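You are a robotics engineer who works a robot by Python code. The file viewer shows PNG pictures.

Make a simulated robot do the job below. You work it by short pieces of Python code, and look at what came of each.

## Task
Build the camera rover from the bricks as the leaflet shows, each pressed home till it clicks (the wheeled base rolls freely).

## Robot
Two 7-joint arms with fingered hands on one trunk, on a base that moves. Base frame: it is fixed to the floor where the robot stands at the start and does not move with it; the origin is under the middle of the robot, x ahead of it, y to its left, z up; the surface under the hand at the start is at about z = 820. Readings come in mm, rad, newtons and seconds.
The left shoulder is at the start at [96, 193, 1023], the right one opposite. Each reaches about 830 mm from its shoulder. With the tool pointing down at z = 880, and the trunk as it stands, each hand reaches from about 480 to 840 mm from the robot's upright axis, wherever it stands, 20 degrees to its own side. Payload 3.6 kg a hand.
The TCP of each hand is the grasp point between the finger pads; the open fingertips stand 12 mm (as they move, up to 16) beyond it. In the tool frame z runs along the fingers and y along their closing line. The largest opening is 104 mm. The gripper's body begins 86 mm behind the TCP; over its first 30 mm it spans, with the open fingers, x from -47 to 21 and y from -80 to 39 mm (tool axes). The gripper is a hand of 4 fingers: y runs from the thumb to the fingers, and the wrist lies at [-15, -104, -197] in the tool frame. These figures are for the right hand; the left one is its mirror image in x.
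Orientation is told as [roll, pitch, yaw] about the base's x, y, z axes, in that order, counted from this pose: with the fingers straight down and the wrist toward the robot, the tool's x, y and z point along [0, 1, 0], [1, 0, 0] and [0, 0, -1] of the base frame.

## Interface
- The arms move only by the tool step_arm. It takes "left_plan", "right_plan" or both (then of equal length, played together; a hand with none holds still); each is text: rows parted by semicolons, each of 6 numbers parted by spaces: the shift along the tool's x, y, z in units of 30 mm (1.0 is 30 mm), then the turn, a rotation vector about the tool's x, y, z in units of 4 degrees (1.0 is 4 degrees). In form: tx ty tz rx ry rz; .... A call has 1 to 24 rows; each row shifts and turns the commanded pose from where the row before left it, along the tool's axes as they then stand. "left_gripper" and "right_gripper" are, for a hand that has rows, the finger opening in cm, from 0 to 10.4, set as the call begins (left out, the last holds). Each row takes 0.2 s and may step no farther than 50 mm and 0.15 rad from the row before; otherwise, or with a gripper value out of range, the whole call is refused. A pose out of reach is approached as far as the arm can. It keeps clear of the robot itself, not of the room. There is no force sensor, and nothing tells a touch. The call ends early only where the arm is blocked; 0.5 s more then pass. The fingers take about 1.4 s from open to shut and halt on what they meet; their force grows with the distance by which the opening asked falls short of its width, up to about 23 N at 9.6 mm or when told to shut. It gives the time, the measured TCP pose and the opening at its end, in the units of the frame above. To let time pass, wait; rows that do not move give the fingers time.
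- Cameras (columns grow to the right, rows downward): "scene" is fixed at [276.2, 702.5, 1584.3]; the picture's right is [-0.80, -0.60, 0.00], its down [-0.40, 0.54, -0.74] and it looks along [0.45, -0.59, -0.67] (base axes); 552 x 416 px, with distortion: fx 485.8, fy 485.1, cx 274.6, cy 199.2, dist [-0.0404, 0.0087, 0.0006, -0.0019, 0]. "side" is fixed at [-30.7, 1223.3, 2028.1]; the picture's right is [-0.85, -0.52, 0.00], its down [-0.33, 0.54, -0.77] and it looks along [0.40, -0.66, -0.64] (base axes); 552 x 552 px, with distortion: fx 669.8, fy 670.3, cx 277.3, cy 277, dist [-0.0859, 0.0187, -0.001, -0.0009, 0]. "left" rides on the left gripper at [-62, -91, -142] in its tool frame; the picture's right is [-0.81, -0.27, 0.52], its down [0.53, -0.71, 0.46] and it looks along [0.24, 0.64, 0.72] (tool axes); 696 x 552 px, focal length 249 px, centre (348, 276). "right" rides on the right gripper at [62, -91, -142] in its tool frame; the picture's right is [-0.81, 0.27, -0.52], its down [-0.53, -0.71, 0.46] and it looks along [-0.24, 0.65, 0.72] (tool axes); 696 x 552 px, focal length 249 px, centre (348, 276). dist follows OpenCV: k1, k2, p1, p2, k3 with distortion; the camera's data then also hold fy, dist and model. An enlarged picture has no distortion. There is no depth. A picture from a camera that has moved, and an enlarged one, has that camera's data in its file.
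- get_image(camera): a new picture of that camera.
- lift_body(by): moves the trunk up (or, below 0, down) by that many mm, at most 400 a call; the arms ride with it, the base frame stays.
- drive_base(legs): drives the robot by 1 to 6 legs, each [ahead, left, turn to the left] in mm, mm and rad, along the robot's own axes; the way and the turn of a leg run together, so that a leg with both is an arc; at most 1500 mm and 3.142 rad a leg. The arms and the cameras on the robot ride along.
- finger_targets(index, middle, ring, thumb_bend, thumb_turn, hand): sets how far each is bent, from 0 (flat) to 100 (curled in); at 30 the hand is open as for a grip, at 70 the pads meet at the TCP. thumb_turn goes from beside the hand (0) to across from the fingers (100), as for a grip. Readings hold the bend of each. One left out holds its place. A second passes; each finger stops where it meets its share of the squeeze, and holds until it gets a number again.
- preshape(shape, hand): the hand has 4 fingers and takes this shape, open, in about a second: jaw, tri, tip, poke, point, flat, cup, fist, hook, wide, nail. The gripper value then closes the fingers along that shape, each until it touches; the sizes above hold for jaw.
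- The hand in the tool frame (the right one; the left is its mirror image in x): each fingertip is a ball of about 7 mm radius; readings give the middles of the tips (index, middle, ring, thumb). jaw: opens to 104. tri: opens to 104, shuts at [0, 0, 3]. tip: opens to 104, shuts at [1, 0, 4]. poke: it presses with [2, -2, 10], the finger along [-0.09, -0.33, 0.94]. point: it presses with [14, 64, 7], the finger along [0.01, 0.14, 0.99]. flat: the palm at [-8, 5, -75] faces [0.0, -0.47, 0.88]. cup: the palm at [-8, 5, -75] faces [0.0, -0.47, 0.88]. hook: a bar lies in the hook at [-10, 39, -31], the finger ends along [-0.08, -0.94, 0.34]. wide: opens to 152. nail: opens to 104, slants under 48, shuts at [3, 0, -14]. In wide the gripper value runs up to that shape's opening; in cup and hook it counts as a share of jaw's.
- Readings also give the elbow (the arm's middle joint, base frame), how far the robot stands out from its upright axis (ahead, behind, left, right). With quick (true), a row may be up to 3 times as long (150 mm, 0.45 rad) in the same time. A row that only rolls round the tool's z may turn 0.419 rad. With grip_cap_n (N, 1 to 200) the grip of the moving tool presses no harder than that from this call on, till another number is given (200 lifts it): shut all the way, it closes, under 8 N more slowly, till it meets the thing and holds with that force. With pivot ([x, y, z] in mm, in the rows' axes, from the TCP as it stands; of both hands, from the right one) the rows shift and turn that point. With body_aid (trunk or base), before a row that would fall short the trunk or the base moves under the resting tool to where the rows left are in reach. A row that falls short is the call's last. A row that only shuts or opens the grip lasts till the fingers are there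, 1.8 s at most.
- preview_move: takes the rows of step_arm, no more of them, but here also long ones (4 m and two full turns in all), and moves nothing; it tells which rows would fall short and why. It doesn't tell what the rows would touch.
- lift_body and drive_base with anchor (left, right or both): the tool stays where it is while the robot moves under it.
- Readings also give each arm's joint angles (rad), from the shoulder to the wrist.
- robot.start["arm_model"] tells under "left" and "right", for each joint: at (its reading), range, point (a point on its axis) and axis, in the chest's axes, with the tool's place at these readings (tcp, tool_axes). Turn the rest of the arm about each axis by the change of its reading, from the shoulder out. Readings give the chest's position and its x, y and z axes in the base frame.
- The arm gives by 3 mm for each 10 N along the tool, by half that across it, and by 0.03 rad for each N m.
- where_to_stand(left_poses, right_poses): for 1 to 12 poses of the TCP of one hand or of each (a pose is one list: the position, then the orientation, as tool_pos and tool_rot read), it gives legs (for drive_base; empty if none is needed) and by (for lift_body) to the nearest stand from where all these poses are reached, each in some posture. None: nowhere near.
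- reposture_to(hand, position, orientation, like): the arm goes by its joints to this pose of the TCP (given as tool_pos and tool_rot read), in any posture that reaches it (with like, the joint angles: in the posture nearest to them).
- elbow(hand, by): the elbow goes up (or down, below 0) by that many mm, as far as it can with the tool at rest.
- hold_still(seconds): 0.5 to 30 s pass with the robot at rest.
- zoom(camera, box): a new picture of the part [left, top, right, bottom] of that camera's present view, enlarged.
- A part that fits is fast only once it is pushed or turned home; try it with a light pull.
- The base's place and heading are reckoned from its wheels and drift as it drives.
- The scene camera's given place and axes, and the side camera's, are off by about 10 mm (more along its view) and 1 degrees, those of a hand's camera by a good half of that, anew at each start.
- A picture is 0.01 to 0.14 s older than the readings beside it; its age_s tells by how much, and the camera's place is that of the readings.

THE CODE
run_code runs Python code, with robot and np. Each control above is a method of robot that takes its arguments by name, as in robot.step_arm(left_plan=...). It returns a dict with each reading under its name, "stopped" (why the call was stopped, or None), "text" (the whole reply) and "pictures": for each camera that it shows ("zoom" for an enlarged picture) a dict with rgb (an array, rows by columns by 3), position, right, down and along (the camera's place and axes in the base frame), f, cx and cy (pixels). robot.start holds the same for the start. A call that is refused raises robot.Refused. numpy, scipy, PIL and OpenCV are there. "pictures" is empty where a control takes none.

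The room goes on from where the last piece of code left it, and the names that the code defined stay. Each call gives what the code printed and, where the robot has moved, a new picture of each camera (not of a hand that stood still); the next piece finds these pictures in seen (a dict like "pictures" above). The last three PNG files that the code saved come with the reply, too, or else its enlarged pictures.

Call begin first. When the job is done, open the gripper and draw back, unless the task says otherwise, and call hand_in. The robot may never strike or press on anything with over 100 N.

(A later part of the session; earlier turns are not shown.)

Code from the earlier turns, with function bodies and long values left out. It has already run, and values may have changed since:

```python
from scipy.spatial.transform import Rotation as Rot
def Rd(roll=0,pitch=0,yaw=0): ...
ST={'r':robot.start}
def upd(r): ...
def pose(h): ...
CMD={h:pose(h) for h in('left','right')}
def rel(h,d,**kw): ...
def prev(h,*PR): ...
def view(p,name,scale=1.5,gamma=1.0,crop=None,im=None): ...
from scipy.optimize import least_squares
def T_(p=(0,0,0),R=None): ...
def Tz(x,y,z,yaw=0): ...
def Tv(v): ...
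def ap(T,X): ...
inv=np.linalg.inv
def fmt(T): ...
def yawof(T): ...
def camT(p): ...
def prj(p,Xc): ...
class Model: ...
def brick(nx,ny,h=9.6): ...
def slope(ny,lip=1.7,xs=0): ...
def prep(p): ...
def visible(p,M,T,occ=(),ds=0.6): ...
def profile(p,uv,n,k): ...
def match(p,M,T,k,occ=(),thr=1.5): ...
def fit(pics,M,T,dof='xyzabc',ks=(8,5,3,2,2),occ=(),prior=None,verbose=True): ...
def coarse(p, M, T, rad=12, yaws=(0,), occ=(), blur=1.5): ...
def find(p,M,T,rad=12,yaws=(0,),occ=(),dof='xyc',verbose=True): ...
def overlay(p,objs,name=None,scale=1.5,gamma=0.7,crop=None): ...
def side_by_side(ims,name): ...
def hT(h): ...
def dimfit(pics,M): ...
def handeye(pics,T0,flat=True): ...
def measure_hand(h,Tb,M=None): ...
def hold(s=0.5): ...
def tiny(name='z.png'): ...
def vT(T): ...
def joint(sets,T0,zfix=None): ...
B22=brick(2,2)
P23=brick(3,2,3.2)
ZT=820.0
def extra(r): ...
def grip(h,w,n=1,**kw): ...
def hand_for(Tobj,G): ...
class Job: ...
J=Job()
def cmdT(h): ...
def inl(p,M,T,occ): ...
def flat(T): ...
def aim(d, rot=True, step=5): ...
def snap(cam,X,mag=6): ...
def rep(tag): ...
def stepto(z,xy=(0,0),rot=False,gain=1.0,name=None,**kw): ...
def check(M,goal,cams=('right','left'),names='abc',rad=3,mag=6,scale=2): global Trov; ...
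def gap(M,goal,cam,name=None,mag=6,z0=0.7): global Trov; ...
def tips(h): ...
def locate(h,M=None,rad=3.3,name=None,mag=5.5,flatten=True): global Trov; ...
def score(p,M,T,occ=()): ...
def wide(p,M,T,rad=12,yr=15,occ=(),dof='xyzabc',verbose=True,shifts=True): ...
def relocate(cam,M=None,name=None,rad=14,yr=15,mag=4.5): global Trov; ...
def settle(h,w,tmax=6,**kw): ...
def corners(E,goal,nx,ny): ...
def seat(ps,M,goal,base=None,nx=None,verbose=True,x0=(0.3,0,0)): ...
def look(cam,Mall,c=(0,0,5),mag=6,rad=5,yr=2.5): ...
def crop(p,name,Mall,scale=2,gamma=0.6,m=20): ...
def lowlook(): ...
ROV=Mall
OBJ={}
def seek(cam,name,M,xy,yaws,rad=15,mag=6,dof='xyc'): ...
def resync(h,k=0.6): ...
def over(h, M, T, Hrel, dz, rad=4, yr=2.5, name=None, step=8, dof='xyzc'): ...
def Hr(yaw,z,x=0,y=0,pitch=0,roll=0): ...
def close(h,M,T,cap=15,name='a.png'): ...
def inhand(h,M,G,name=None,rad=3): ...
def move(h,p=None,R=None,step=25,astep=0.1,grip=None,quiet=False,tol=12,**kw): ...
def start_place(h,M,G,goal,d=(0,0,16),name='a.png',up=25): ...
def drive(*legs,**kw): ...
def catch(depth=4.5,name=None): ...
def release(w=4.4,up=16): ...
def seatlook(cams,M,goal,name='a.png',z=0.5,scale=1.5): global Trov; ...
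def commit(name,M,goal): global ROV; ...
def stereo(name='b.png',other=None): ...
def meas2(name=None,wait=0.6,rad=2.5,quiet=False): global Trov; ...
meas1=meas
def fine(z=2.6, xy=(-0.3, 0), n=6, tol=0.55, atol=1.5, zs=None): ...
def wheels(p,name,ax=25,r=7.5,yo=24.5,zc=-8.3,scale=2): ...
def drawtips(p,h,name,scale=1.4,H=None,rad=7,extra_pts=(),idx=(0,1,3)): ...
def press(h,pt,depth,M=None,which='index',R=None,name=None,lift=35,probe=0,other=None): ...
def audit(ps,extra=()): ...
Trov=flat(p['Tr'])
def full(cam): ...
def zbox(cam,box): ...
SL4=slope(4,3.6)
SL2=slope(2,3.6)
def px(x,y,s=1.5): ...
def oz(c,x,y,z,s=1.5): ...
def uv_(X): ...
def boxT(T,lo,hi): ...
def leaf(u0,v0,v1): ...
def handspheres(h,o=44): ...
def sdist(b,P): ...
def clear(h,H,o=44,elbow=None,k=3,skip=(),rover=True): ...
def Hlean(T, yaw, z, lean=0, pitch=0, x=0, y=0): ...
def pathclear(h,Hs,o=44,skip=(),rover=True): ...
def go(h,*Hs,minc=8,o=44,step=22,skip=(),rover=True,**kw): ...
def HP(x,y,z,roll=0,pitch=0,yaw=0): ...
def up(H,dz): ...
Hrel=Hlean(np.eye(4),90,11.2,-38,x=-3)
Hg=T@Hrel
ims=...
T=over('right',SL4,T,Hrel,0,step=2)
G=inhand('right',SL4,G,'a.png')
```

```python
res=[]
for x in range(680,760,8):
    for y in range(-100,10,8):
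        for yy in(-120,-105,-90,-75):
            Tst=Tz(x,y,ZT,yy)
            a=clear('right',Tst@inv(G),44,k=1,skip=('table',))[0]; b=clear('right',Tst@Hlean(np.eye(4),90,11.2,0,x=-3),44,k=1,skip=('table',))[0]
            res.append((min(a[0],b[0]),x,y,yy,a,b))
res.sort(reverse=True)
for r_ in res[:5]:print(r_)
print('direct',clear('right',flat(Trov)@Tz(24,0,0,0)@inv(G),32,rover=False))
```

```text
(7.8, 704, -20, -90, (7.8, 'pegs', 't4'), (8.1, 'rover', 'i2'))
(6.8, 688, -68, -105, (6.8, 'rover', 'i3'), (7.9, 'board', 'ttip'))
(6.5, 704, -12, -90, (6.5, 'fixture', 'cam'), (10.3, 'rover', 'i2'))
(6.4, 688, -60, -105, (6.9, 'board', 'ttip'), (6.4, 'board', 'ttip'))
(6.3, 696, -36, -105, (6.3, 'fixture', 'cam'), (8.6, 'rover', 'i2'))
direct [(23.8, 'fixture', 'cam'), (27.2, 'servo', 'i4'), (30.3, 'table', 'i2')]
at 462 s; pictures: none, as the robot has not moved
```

```python
meas=meas1
goal=Tz(24,0,0,0); J.h,J.M,J.G,J.goal='right',SL4,G,goal
H=flat(Trov)@T_((3,0,45))@goal@inv(G)
go('right',up(cmdT('right'),20),H,o=32); hold(0.5)
relocate('right',rad=8,yr=5); J.G=inhand('right',SL4,G)
H=Trov@T_((2.5,0,17))@goal@inv(J.G)
move('right',H[:3,3],H[:3,:3],step=8,quiet=True); meas('a.png')
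```

```text
right at [771.8 -59.  893.1] path min (28.1, 'gleaf', 't4') now [(35.6, 'rover', 'itip'), (60.1, 'servo', 'i3')] q [ 2.3 -0.1 -1.7  0.7  0.8 -1.8  0.8]
wide: xyz 779.31 -37.20 836.15 rpy -0.14 0.16 -106.32 score 0.74
in hand xyz 2.80 -0.15 12.31 rpy -179.40 -37.54 179.06 score 0.80 open 27.2
err [ 1.04  0.98 15.47] ang [0.3 0.5 0.7] | cmdz 864.6 inhand [ 2.7  0.2 12.9] rover [780.  -37.9 836.4] -106.5 inl 0.83 0.82
at 468 s; pictures: scene, right, side, a.png
```

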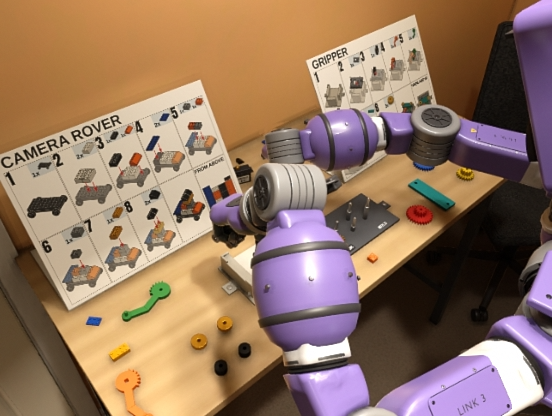

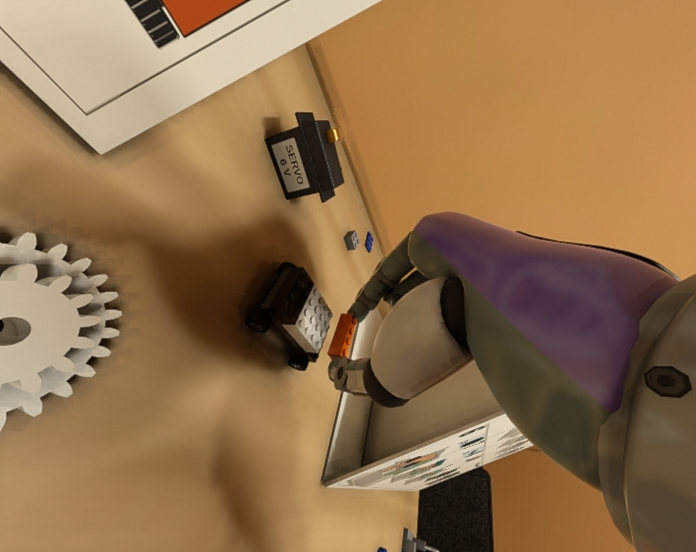

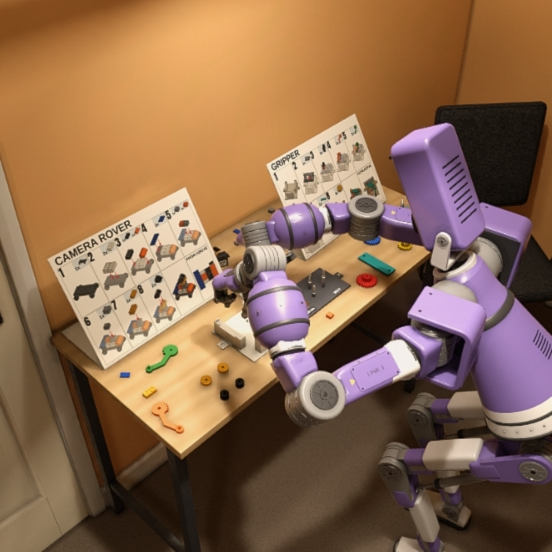

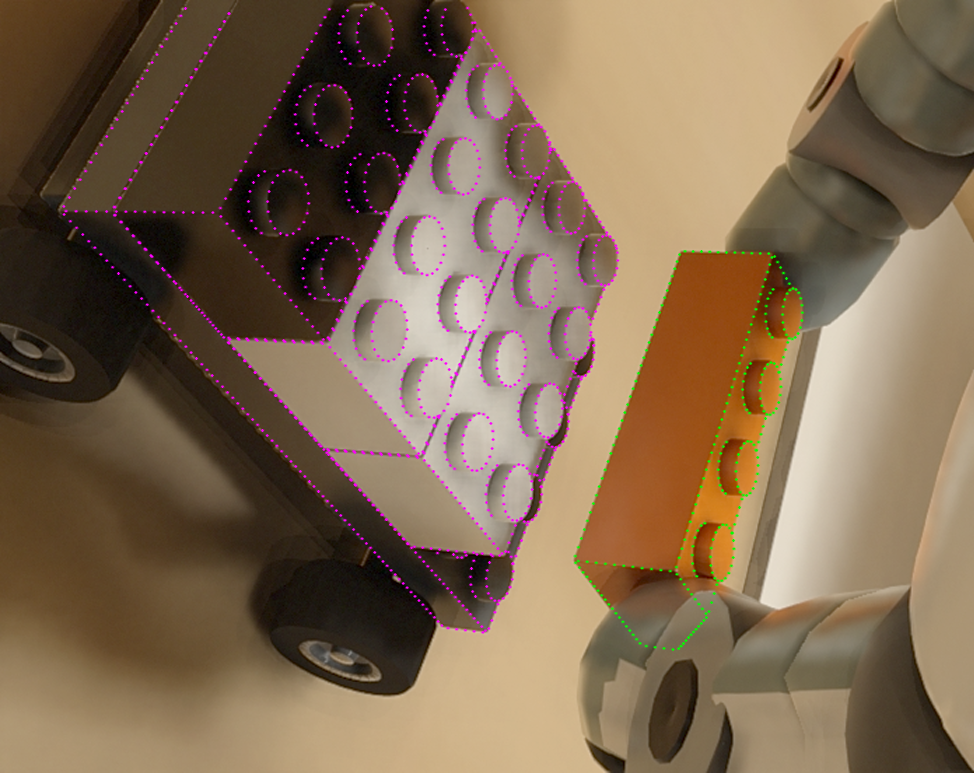

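```python
def meas1(name=None,wait=0.6,mag=5.5,rad=2.5,quiet=False):
    global Trov
    if wait: hold(wait)
    c=ap(Trov@J.goal,[0,0,5])*0.6+0.4*Trov[:3,3]
    p=snap(J.h,c,mag)
    Tr=find(p,ROV,Trov,3.3,occ=[(J.M,p['hand']@J.G)],dof='xyzabc',verbose=False)
    Th=find(p,J.M,p['hand']@J.G,rad,occ=[(ROV,Tr)],dof='xyzabc',verbose=False)
    Tr=fit([p],ROV,Tr,ks=(3,2,2),occ=[(J.M,Th)],verbose=False)
    J.G=inv(p['hand'])@Th; J.p=p; J.Th=Th; J.Tr=Tr; Trov=Tr
    E=inv(Tr)@Th; J.rel=E
    J.e=E[:3,3]-J.goal[:3,3]; J.a=np.degrees(Rot.from_matrix(E[:3,:3]@J.goal[:3,:3].T).as_rotvec())
    if not quiet: print('err',J.e.round(2),'ang',J.a.round(1),'| cmdz %.1f'%CMD[J.h][0][2],'inhand',J.G[:3,3].round(1),'rover',Tr[:3,3].round(1),round(yawof(Tr),1),'sc %.2f %.2f'%(score(p,J.M,Th,[(ROV,Tr)]),score(p,ROV,Tr,[(J.M,Th)])))
    if name: overlay(p,[(J.M,Th),(ROV,Tr)],name,1.4,0.6)
meas=meas1
stepto(12.5,(2,0),rot=True); stepto(8,(1.6,0)); stepto(5,(1.0,0)); stepto(3.2,(0.5,0),name='a.png')
```

```text
err [ 1.72 -0.73 12.53] ang [-0.2 -0.2 -0.1] | cmdz 861.6 inhand [ 2.7  0.2 12.8] rover [779.5 -38.3 837.1] -106.5 sc 0.80 0.70
err [1.06 0.39 8.18] ang [-0.4  4.7 -0.3] | cmdz 857.1 inhand [ 3.4 -0.2 11.6] rover [778.9 -38.  835.3] -106.5 sc 0.78 0.71
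err [ 2.86 -0.51  5.48] ang [-0.7  0.4 -0.3] | cmdz 853.9 inhand [ 3.1 -0.5 11.8] rover [780.3 -35.9 836. ] -106.5 sc 0.77 0.73
err [ 0.68 -0.38  3.56] ang [ 0.1  0.8 -2. ] | cmdz 851.6 inhand [ 4.1 -0.8 10.9] rover [779.4 -34.4 835.5] -106.5 sc 0.77 0.72
at 472 s; pictures: scene, right, side, a.png
```

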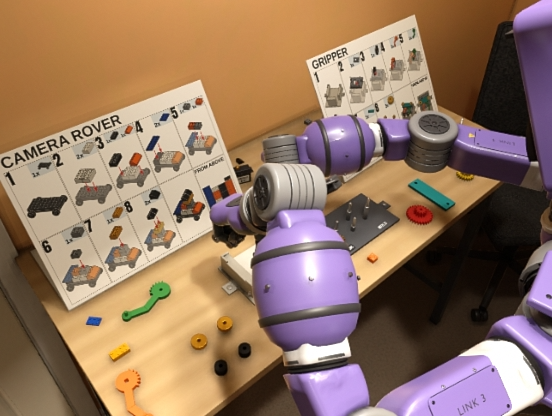

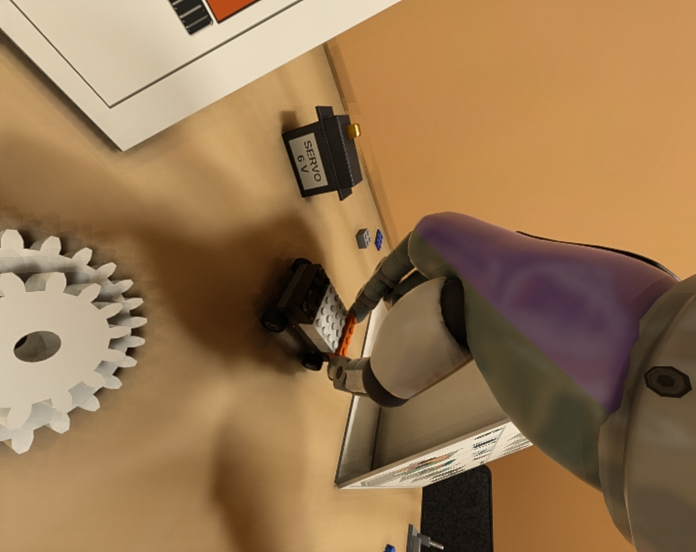

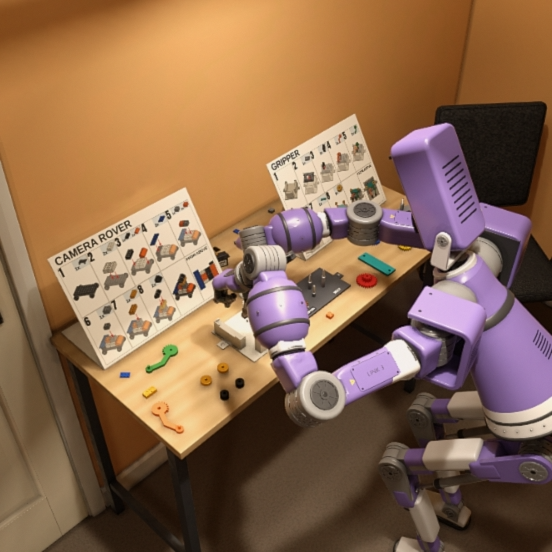

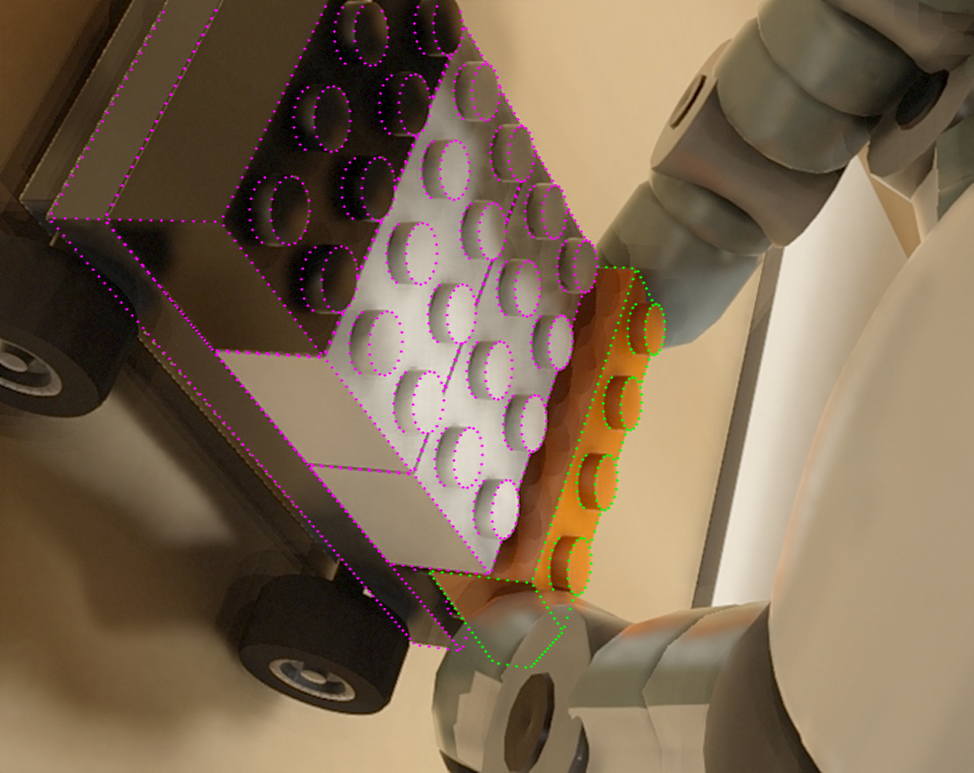

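```python
def fit_held(p,M,T,occ,Gref,ks=(4,3,2,2),wd=8,wa=0.6):
    Ci=inv(camT(p)); C=camT(p)[:3,3]; c0=np.array([0,0,M.polys[0].V[:,2].max()])
    Tref=p['hand']@Gref; d0=np.linalg.norm(ap(Tref,c0)-C); sc=np.array([1,1,1,.05,.05,.05])
    d=ap(T,c0)-C; T=T_(d/np.linalg.norm(d)*d0-d)@T
    for k in ks:
        X,q,n,w,K=match(p,M,T,k,occ)
        def res(x):
            Tn=T@Tv(x*sc)
            return np.r_[w*((prj(p,ap(Ci@Tn,X))-q)*n).sum(1),np.repeat((np.linalg.norm(ap(Tn,c0)-C)-d0)*wd/8,64),np.repeat(Rot.from_matrix(Tn[:3,:3]@Tref[:3,:3].T).as_rotvec()*57*wa/6,9)]
        T=T@Tv(least_squares(res,np.zeros(6),loss='cauchy',f_scale=max(0.4,k/5)).x*sc)
    return T
def meas1(name=None,wait=0.6,mag=5.5,rad=2.5,quiet=False):
    global Trov
    if wait: hold(wait)
    c=ap(Trov@J.goal,[0,0,5])*0.6+0.4*Trov[:3,3]
    p=snap(J.h,c,mag)
    Tr=find(p,ROV,Trov,3.3,occ=[(J.M,p['hand']@J.G)],dof='xyzabc',verbose=False)
    Th=find(p,J.M,p['hand']@J.G,rad,occ=[(ROV,Tr)],dof='xyzabc',verbose=False)
    free=(inv(Tr)@Th)[:3,3]-J.goal[:3,3]
    Th=fit_held(p,J.M,Th,[(ROV,Tr)],J.Gref)
    Tr=fit([p],ROV,Tr,ks=(3,2,2),occ=[(J.M,Th)],verbose=False)
    J.G=inv(p['hand'])@Th; J.p=p; J.Th=Th; J.Tr=Tr; Trov=Tr
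    E=inv(Tr)@Th; J.rel=E
    J.e=E[:3,3]-J.goal[:3,3]; J.a=np.degrees(Rot.from_matrix(E[:3,:3]@J.goal[:3,:3].T).as_rotvec())
    if not quiet: print('err',J.e.round(2),'ang',J.a.round(1),'free',free.round(1),'| cmdz %.1f'%CMD[J.h][0][2],'inhand',J.G[:3,3].round(1),'rover',Tr[:3,3].round(1),round(yawof(Tr),1),'sc %.2f %.2f'%(score(p,J.M,Th,[(ROV,Tr)]),score(p,ROV,Tr,[(J.M,Th)])))
    if name: overlay(p,[(J.M,Th),(ROV,Tr)],name,1.4,0.6)
meas=meas1
J.Gref=G.copy(); J.Gref[:3,3]=[2.9,0.1,12.6]
meas('a.png'); print(tips('right'))
view(J.p,'b.png',3,0.55,(230,130,560,520))
```

```text
err [2.39 0.76 2.78] ang [ 0.7  0.5 -1.2] free [ 0.7 -0.3  3.6] | cmdz 851.6 inhand [ 3.3  0.4 12.6] rover [779.5 -34.4 835.5] -106.5 sc 0.74 0.72
(array([-0.2, 18.6,  3.7]), array([  0.6, -23.6,   2.1]))
at 473 s; pictures: scene, side, a.png, b.png
```

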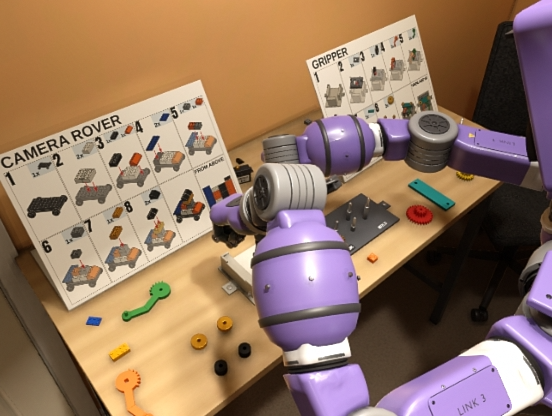

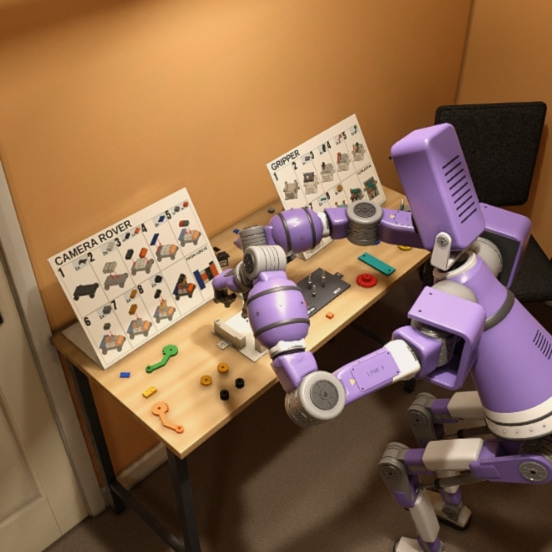

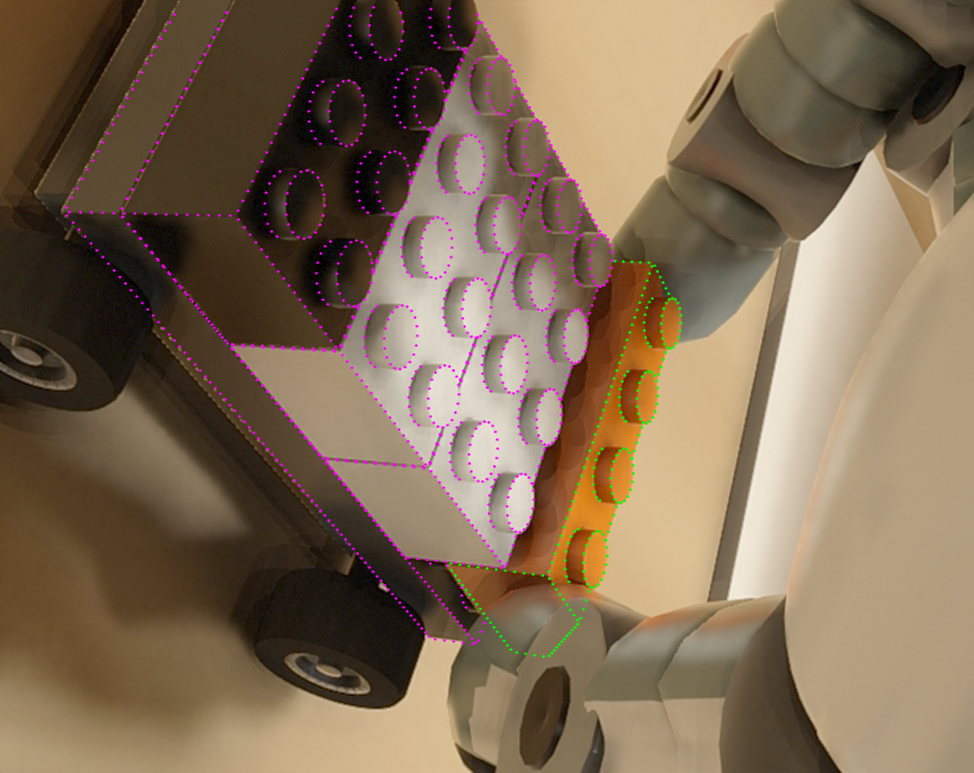

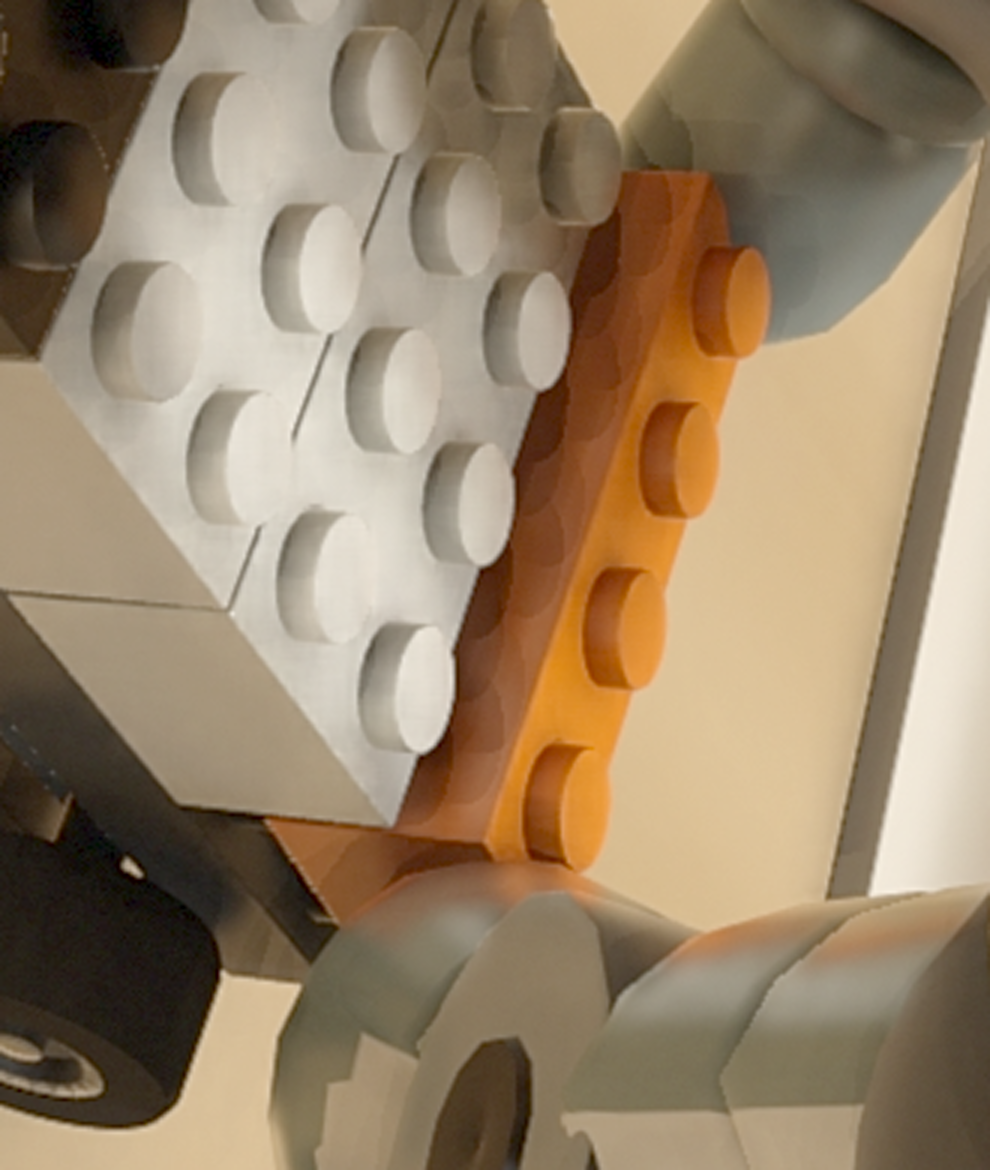

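```python
stepto(1.4,(3.0,0.3))
settle('right',4.2)
rel('right',[0,0,30],step=5,quiet=True); hold(0.5)
p=snap('right',ap(Trov,[15,0,5]),5.5)
Tr=wide(p,ROV,Trov,6,5); Th=find(p,SL4,Tr@J.rel,4,(-5,-2.5,0,2.5,5),occ=[(ROV,Tr)],dof='xyzabc'); print(fmt(inv(Tr)@Th))
Trov=flat(Tr); Erest=inv(Tr)@Th
overlay(p,[(SL4,Th),(ROV,Tr)],'a.png',1.3,0.6)
```

```text
err [2.58 0.57 1.55] ang [ 0.1  0.4 -0.8] free [ 0.7 -0.7  2.5] | cmdz 850.2 inhand [ 3.1  0.2 12.6] rover [780.1 -35.2 836.2] -106.4 sc 0.75 0.73
opening 40.4 tips [[-0.2, 28.8, 4.2], [0.1, -29.3, 3.0]]
wide: xyz 779.87 -36.31 836.66 rpy -0.06 0.03 -106.40 score 0.69
score 0.67 xyz 772.45 -61.35 837.49 rpy 0.28 0.49 -108.61 ['282/296 med 0.15']
xyz 26.11 -0.05 0.84 rpy 0.35 0.46 -2.21
at 479 s; pictures: scene, right, side, a.png
```

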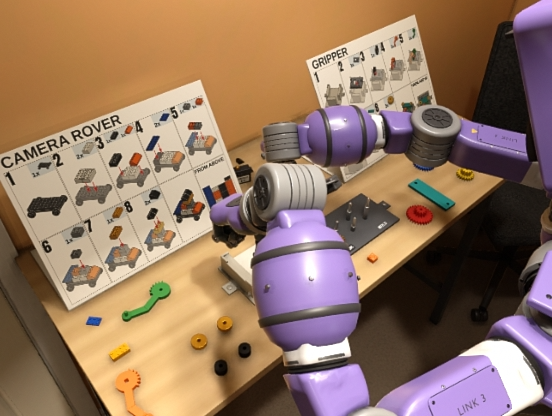

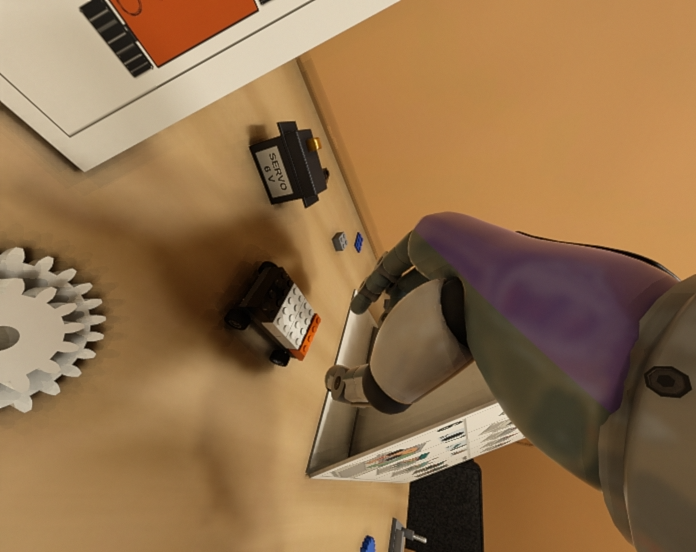

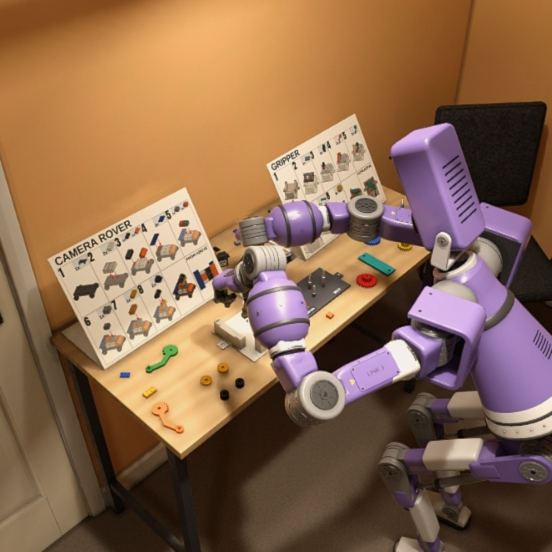

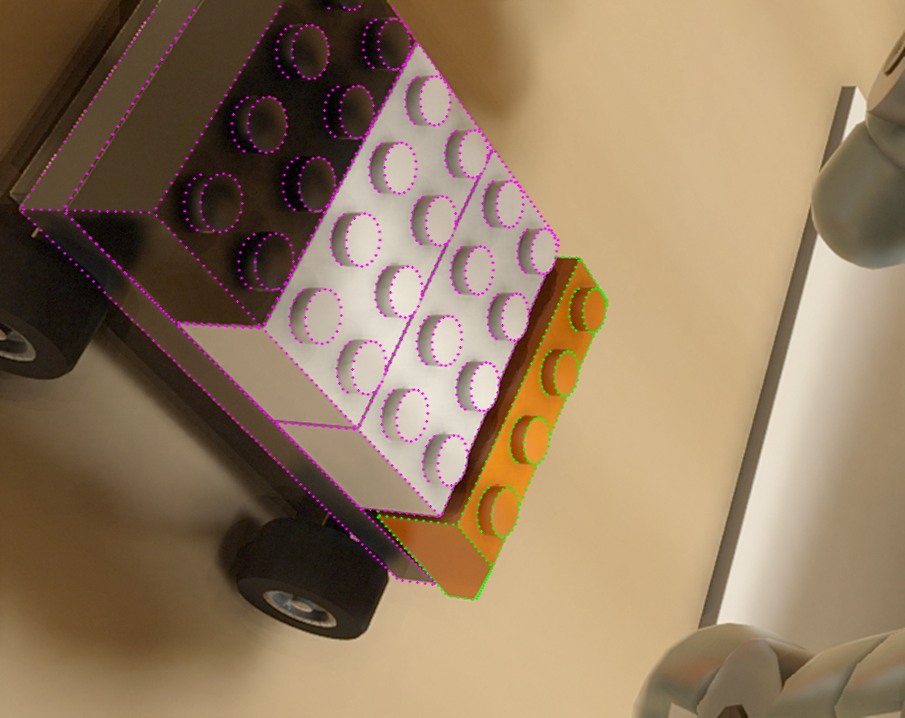

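```python
yh=yawof(Trov)+90
c=ap(Trov,[24,0,0])
go('right',HP(c[0],c[1],c[2]+55,0,0,yh))
go('left',HP(640,200,940,0,-25,-35)); hold(0.6)
def rest(M,E,cams=('right','left'),name='a.png',rad=4,yr=5):
    global Trov
    ps=[]
    for cam in cams:
        p=snap(cam,ap(Trov,E[:3,3]*0.5+[0,0,5]),5.5 if cam==cams[0] else 6)
        p['Tr']=wide(p,ROV,Trov,5,2.5,occ=[(M,Trov@E)],verbose=False); ps.append(p)
    Trov=flat(ps[0]['Tr'])
    for p in ps: p['fix']=Trov@inv(p['Tr'])
    Th=find(ps[0],M,Trov@E,rad,np.arange(-yr,yr+.1,2.5),occ=[(ROV,Trov)],dof='xyzabc',verbose=False)
    Th=fit(ps,M,Th,ks=(8,5,3,2,2),occ=[(ROV,Trov)],verbose=False); E=inv(Trov)@Th
    print('rests at',fmt(E),[round(score(p,M,Th,[(ROV,Trov)]),2) for p in ps])
    if name: side_by_side([overlay(p,[(M,Th),(ROV,Trov)],None,s,0.6,-20) for p,s in zip(ps,(1.3,1.8))],name)
    return E
Erest=rest(SL4,Erest)
```

```text
right at [774.5 -59.1 891.2] path min (23.6, 'rover', 'itip') now [(33.3, 'rover', 'ttip'), (46.2, 'gleaf', 'p1')] q [ 2.2  0.3 -1.4  1.4  0.9 -1.6  1.2]
left at [639.  199.7 939.9] path min (42.8, 'fixture', 'ttip') now [(42.7, 'fixture', 'ttip'), (99.0, 'table', 'itip')] q [ 1.8  1.4 -1.   2.2  1.4 -0.7  0.3]
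rests at xyz 25.18 -0.57 1.55 rpy 0.01 0.53 -2.44 [np.float64(0.79), np.float64(0.9)]
at 483 s; pictures: scene, right, left, side, a.png
```

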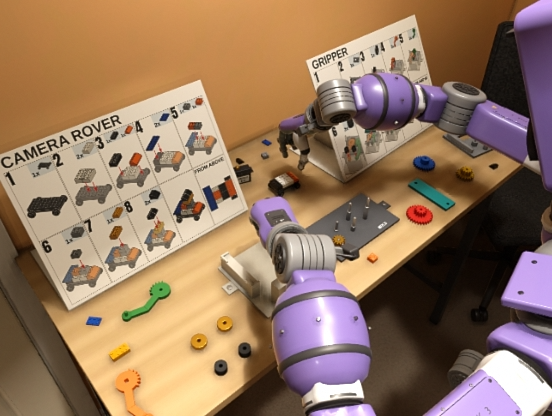

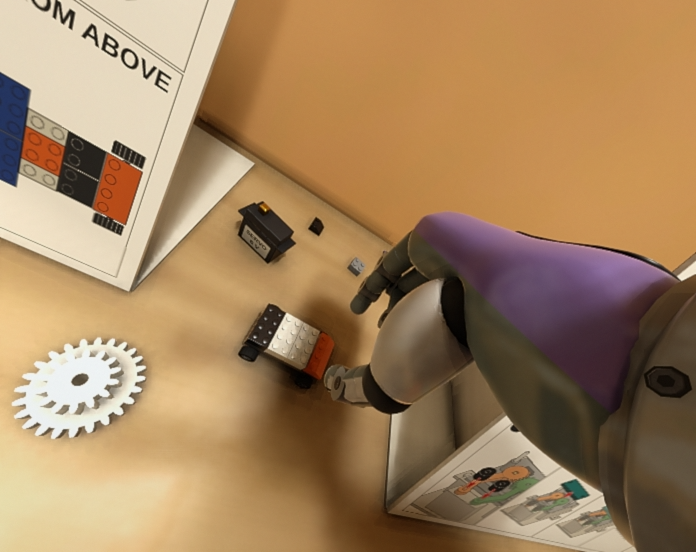

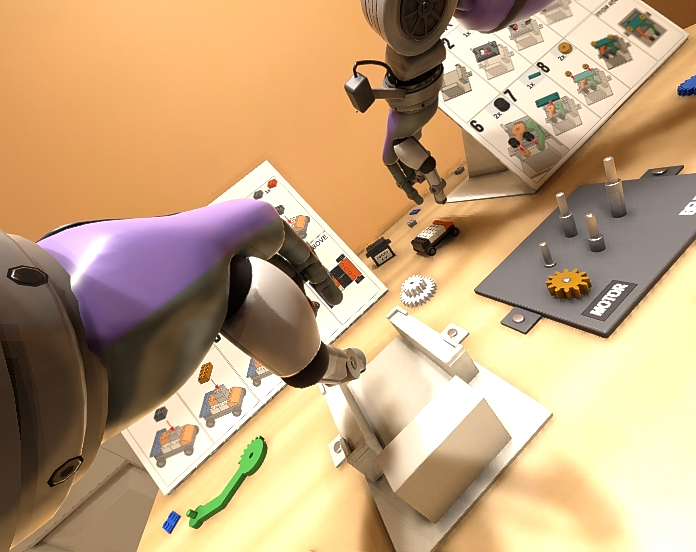

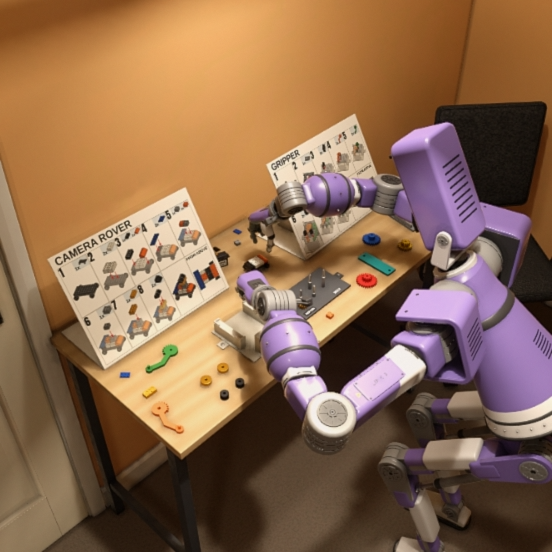

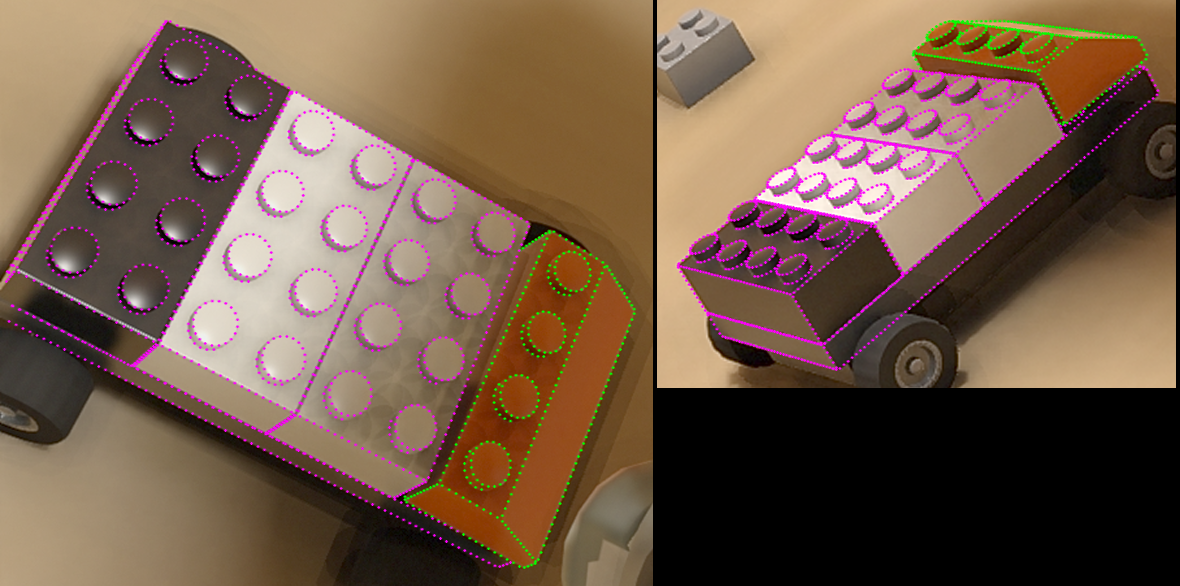

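```python
def over_rover(h,E,Hrel,dz,step=5,M=None):
    hold(0.6); p,Tr=locate(h,ROV+M.moved(E) if M is not None else None)
    Hw=flat(Tr)@flat(E)@Hrel; Hw[2,3]+=dz; Hn=p['hand']
    print('hand in brick',ap(inv(Tr@E),Hn[:3,3]).round(1))
    R=Hw[:3,:3]@Hn[:3,:3].T@CMD[h][1]
    if np.degrees(Rot.from_matrix(R@CMD[h][1].T).magnitude())<0.7: R=CMD[h][1]
    move(h,CMD[h][0]+Hw[:3,3]-Hn[:3,3],R,step=step,quiet=True)
Hrel=Hr(90,10.2,x=-1)
over_rover('right',Erest,Hrel,10,8,SL4); over_rover('right',Erest,Hrel,0,3,SL4)
G=close('right',SL4,Trov@Erest,cap=10,name=None)
J.G=G; meas=meas2; meas()
stepto(3.2,(0.8,0),rot=True,name='a.png')
```

```text
hand in brick [-2.3  1.9 53.6]
hand in brick [-2.2 -0.2 20.1]
opening 28.4 tips [[0.6, 19.5, 4.7], [-0.5, -21.6, 2.1]]
in hand xyz 0.09 -0.55 10.58 rpy -179.99 -0.79 -179.62 score 0.57
err [ 0.9  -2.17  1.85] ang [-0.1  0.8 -2.9] | cmdz 848.2 inhand [ 0.3 -0.8 10.1] rover [779.2 -35.5 835.2] -106.4 sc 0.55 0.76 0.71 0.84
err [ 0.26 -0.17  2.85] ang [-0.1  0.1 -0.5] | cmdz 849.6 inhand [ 0.3 -0.9 10.1] rover [779.6 -34.5 836.9] -106.3 sc 0.57 0.75 0.69 0.82
at 491 s; pictures: scene, right, side, a.png
```

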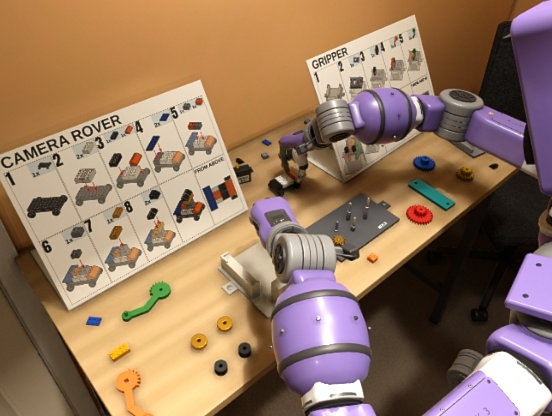

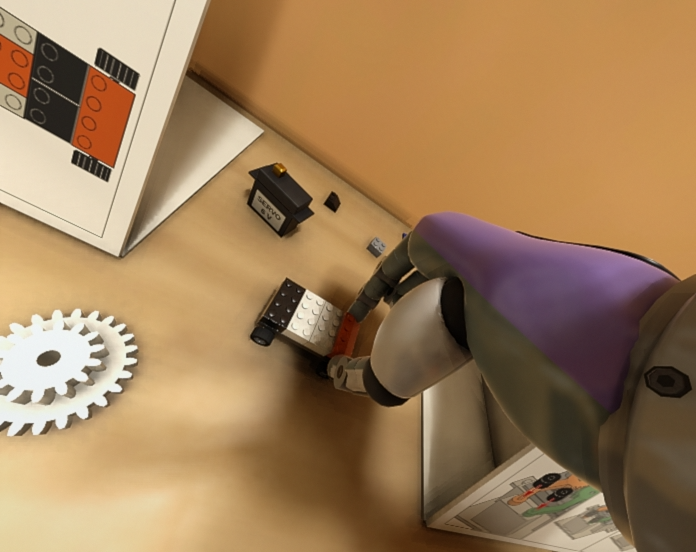

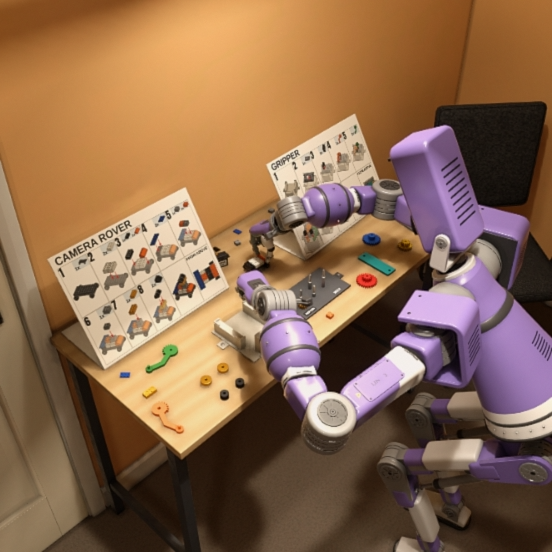

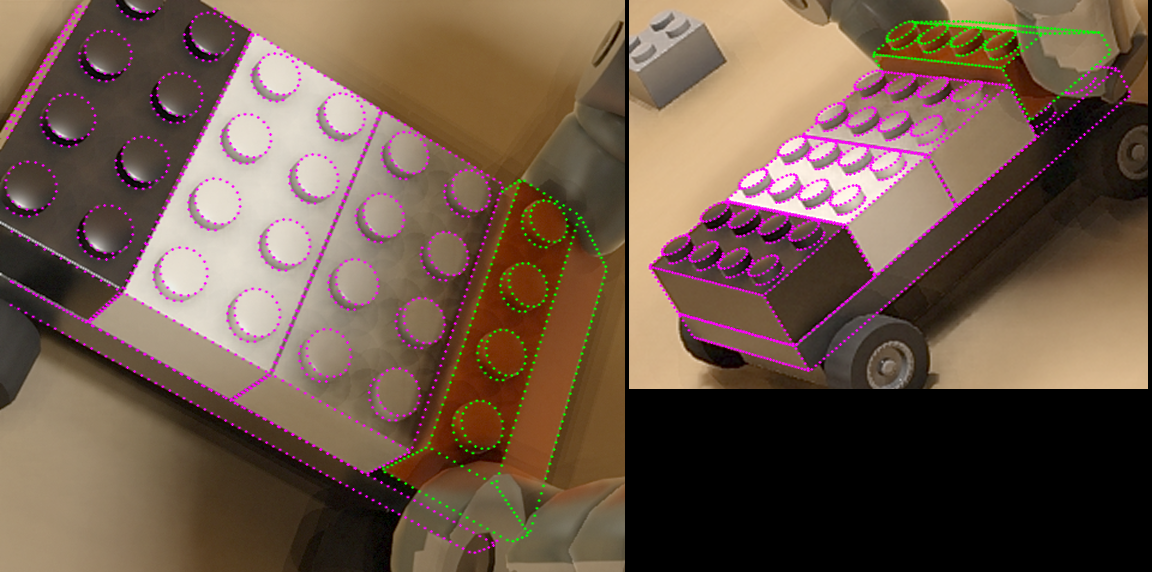

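```python
stepto(0.9,(0.1,0))
if np.hypot(*J.e[:2])<0.6: 
    catch(3.5,name='a.png')
```

```text
err [ 0.3  -0.2   1.54] ang [-0.1  0.6 -0.6] | cmdz 847.6 inhand [ 0.4 -0.9 10. ] rover [781.1 -36.1 835. ] -106.4 sc 0.56 0.74 0.71 0.83
err [ 0.03 -0.01  1.22] ang [-0.1  0.7 -0.4] | cmdz 844.1 inhand [ 0.4 -1.1  9.2] rover [778.7 -35.8 835.8] -106.6 sc 0.54 0.73 0.72 0.81
err [-0.01 -0.04  1.26] ang [-0.1  0.7 -0.4] | cmdz 846.6 inhand [ 0.5 -1.3  9.4] rover [778.6 -36.2 835.8] -106.6 sc 0.57 0.75 0.74 0.83
at 495 s; pictures: scene, side, a.png
```

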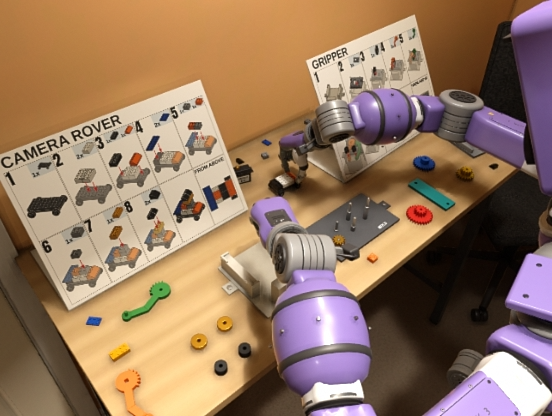

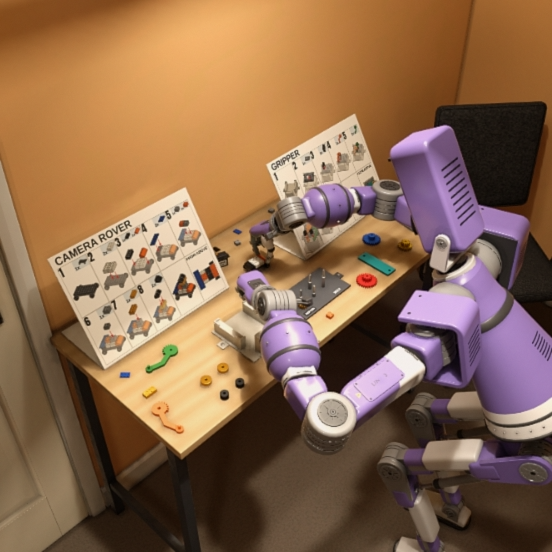

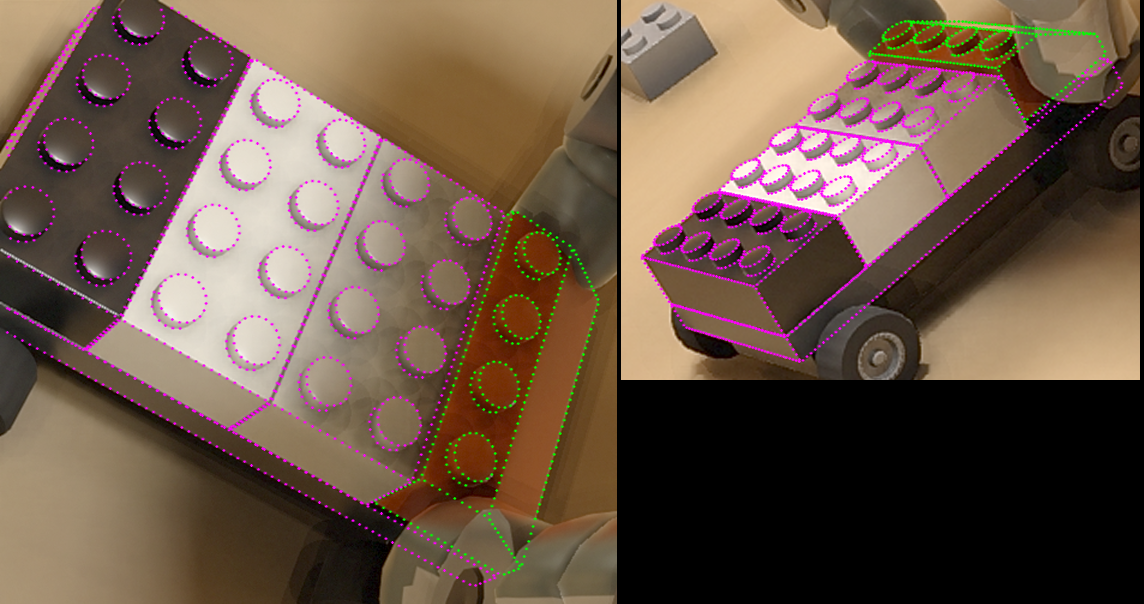

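```python
release(4.4,40)
upd(robot.preshape(shape='tri',hand='right')); hold(1.0); settle('right',4.4); print(ST['r']['right_fingertips'])
E=seatlook(['right','left'],SL4,J.goal,z=1.2,name=None)
press('right',[22.3,-3.5,12.3],19,M=ROV+SL4.moved(E),which='middle',R=Rd(3,0,yawof(Trov)+90),name='b.png',probe=5,other='left')
E=seatlook(['right','left'],SL4,J.goal,z=0.6,scale=1.5)
```

```text
opening 44.5 tips [[0.3, 29.2, 4.6], [-0.1, -29.4, 2.6]]
opening 43.7 tips [[9.1, 28.6, 3.9], [1.1, -30.0, 2.4]]
[[9.1, 28.6, 3.9], [-9.3, 28.6, 4.0], [-25.6, -6.6, -55.1], [1.1, -30.0, 2.4]]
seat z 1.29 tilt 0.1 0.5 (16,-16):1.34 (32,-16):1.20 (16,16):1.38 (32,16):1.24 sc [np.float64(0.8), np.float64(0.85)]
tip was over point by [0.6 0.4 2.3] tilt at light press 0.2 lag 17.2 tip [-7.8 27.9  3.8]
seat z 0.45 tilt 1.6 0.2 (16,-16):0.03 (32,-16):-0.04 (16,16):0.93 (32,16):0.86 sc [np.float64(0.76), np.float64(0.85)]
at 518 s; pictures: scene, right, side, b.png, a.png
```

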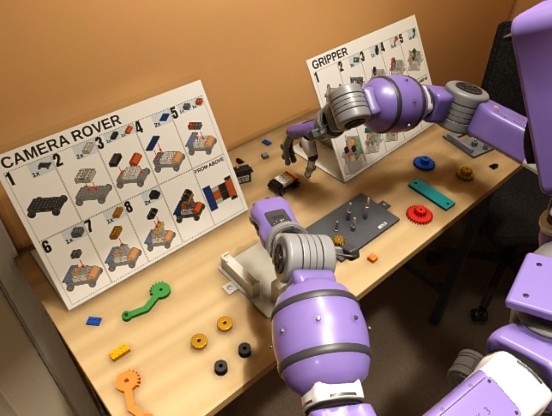

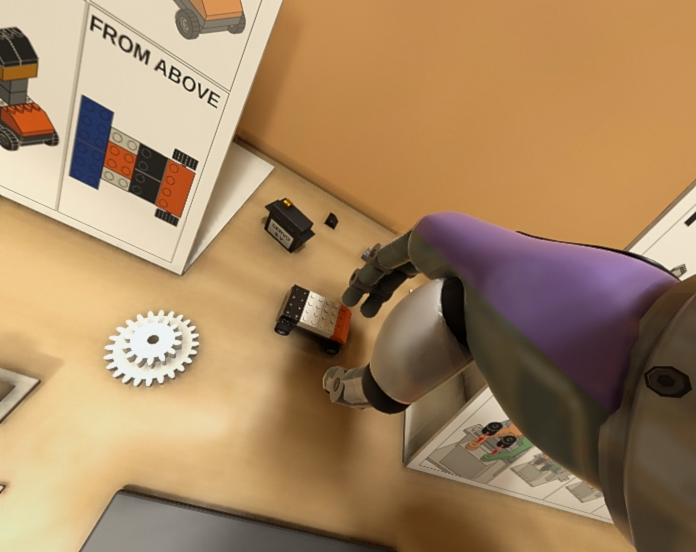

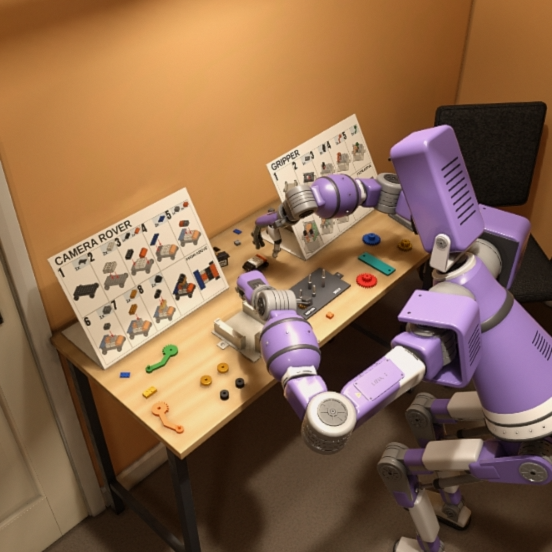

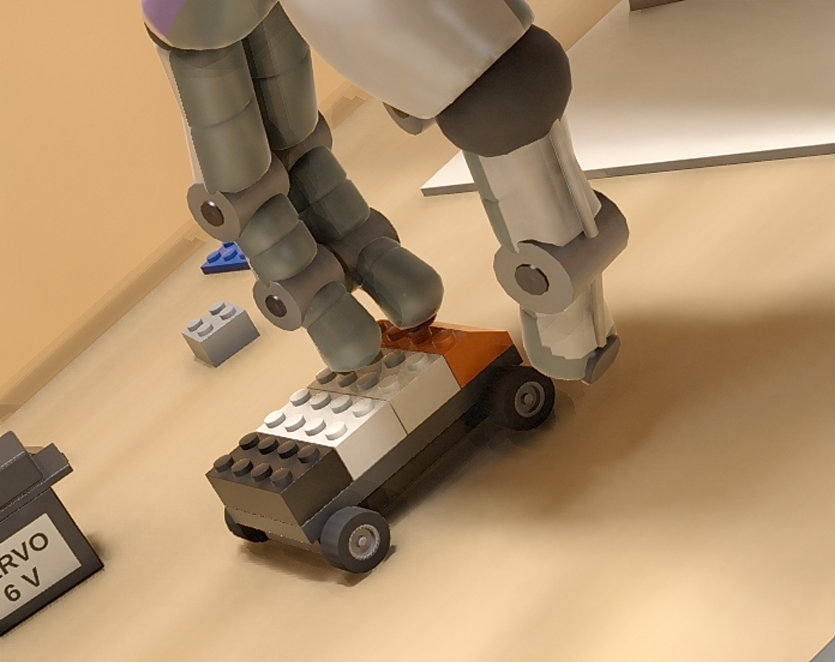

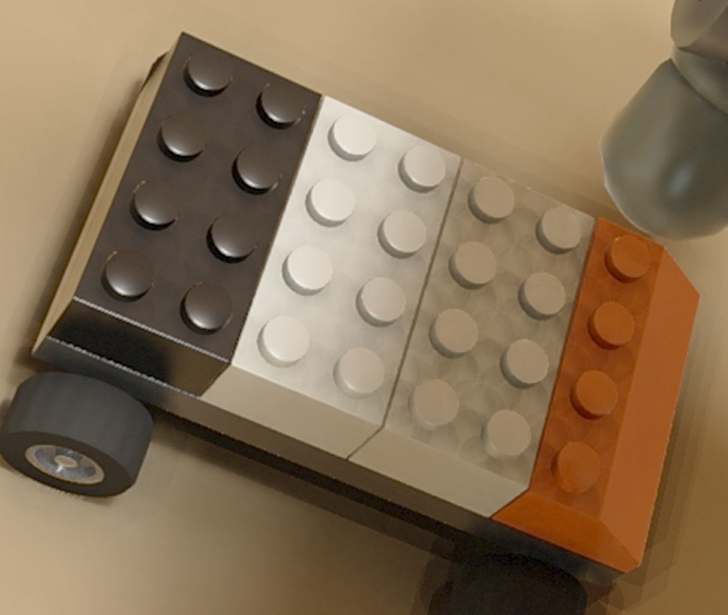

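```python
press('right',[22.3,3.5,11.9],19,M=ROV+SL4.moved(E),which='middle',R=Rd(3,0,yawof(Trov)+90),probe=5,other='left')
E=seatlook(['left','right'],SL4,J.goal,z=0.2,scale=2.5)
```

```text
tip was over point by [0.4 0.5 3.4] tilt at light press 0.2 lag 14.1 tip [-9.  28.4  3.6]
seat z 0.43 tilt 1.0 -1.2 (16,-16):-0.04 (32,-16):0.31 (16,16):0.55 (32,16):0.89 sc [np.float64(0.87), np.float64(0.75)]
at 530 s; pictures: scene, right, side, a.png
```

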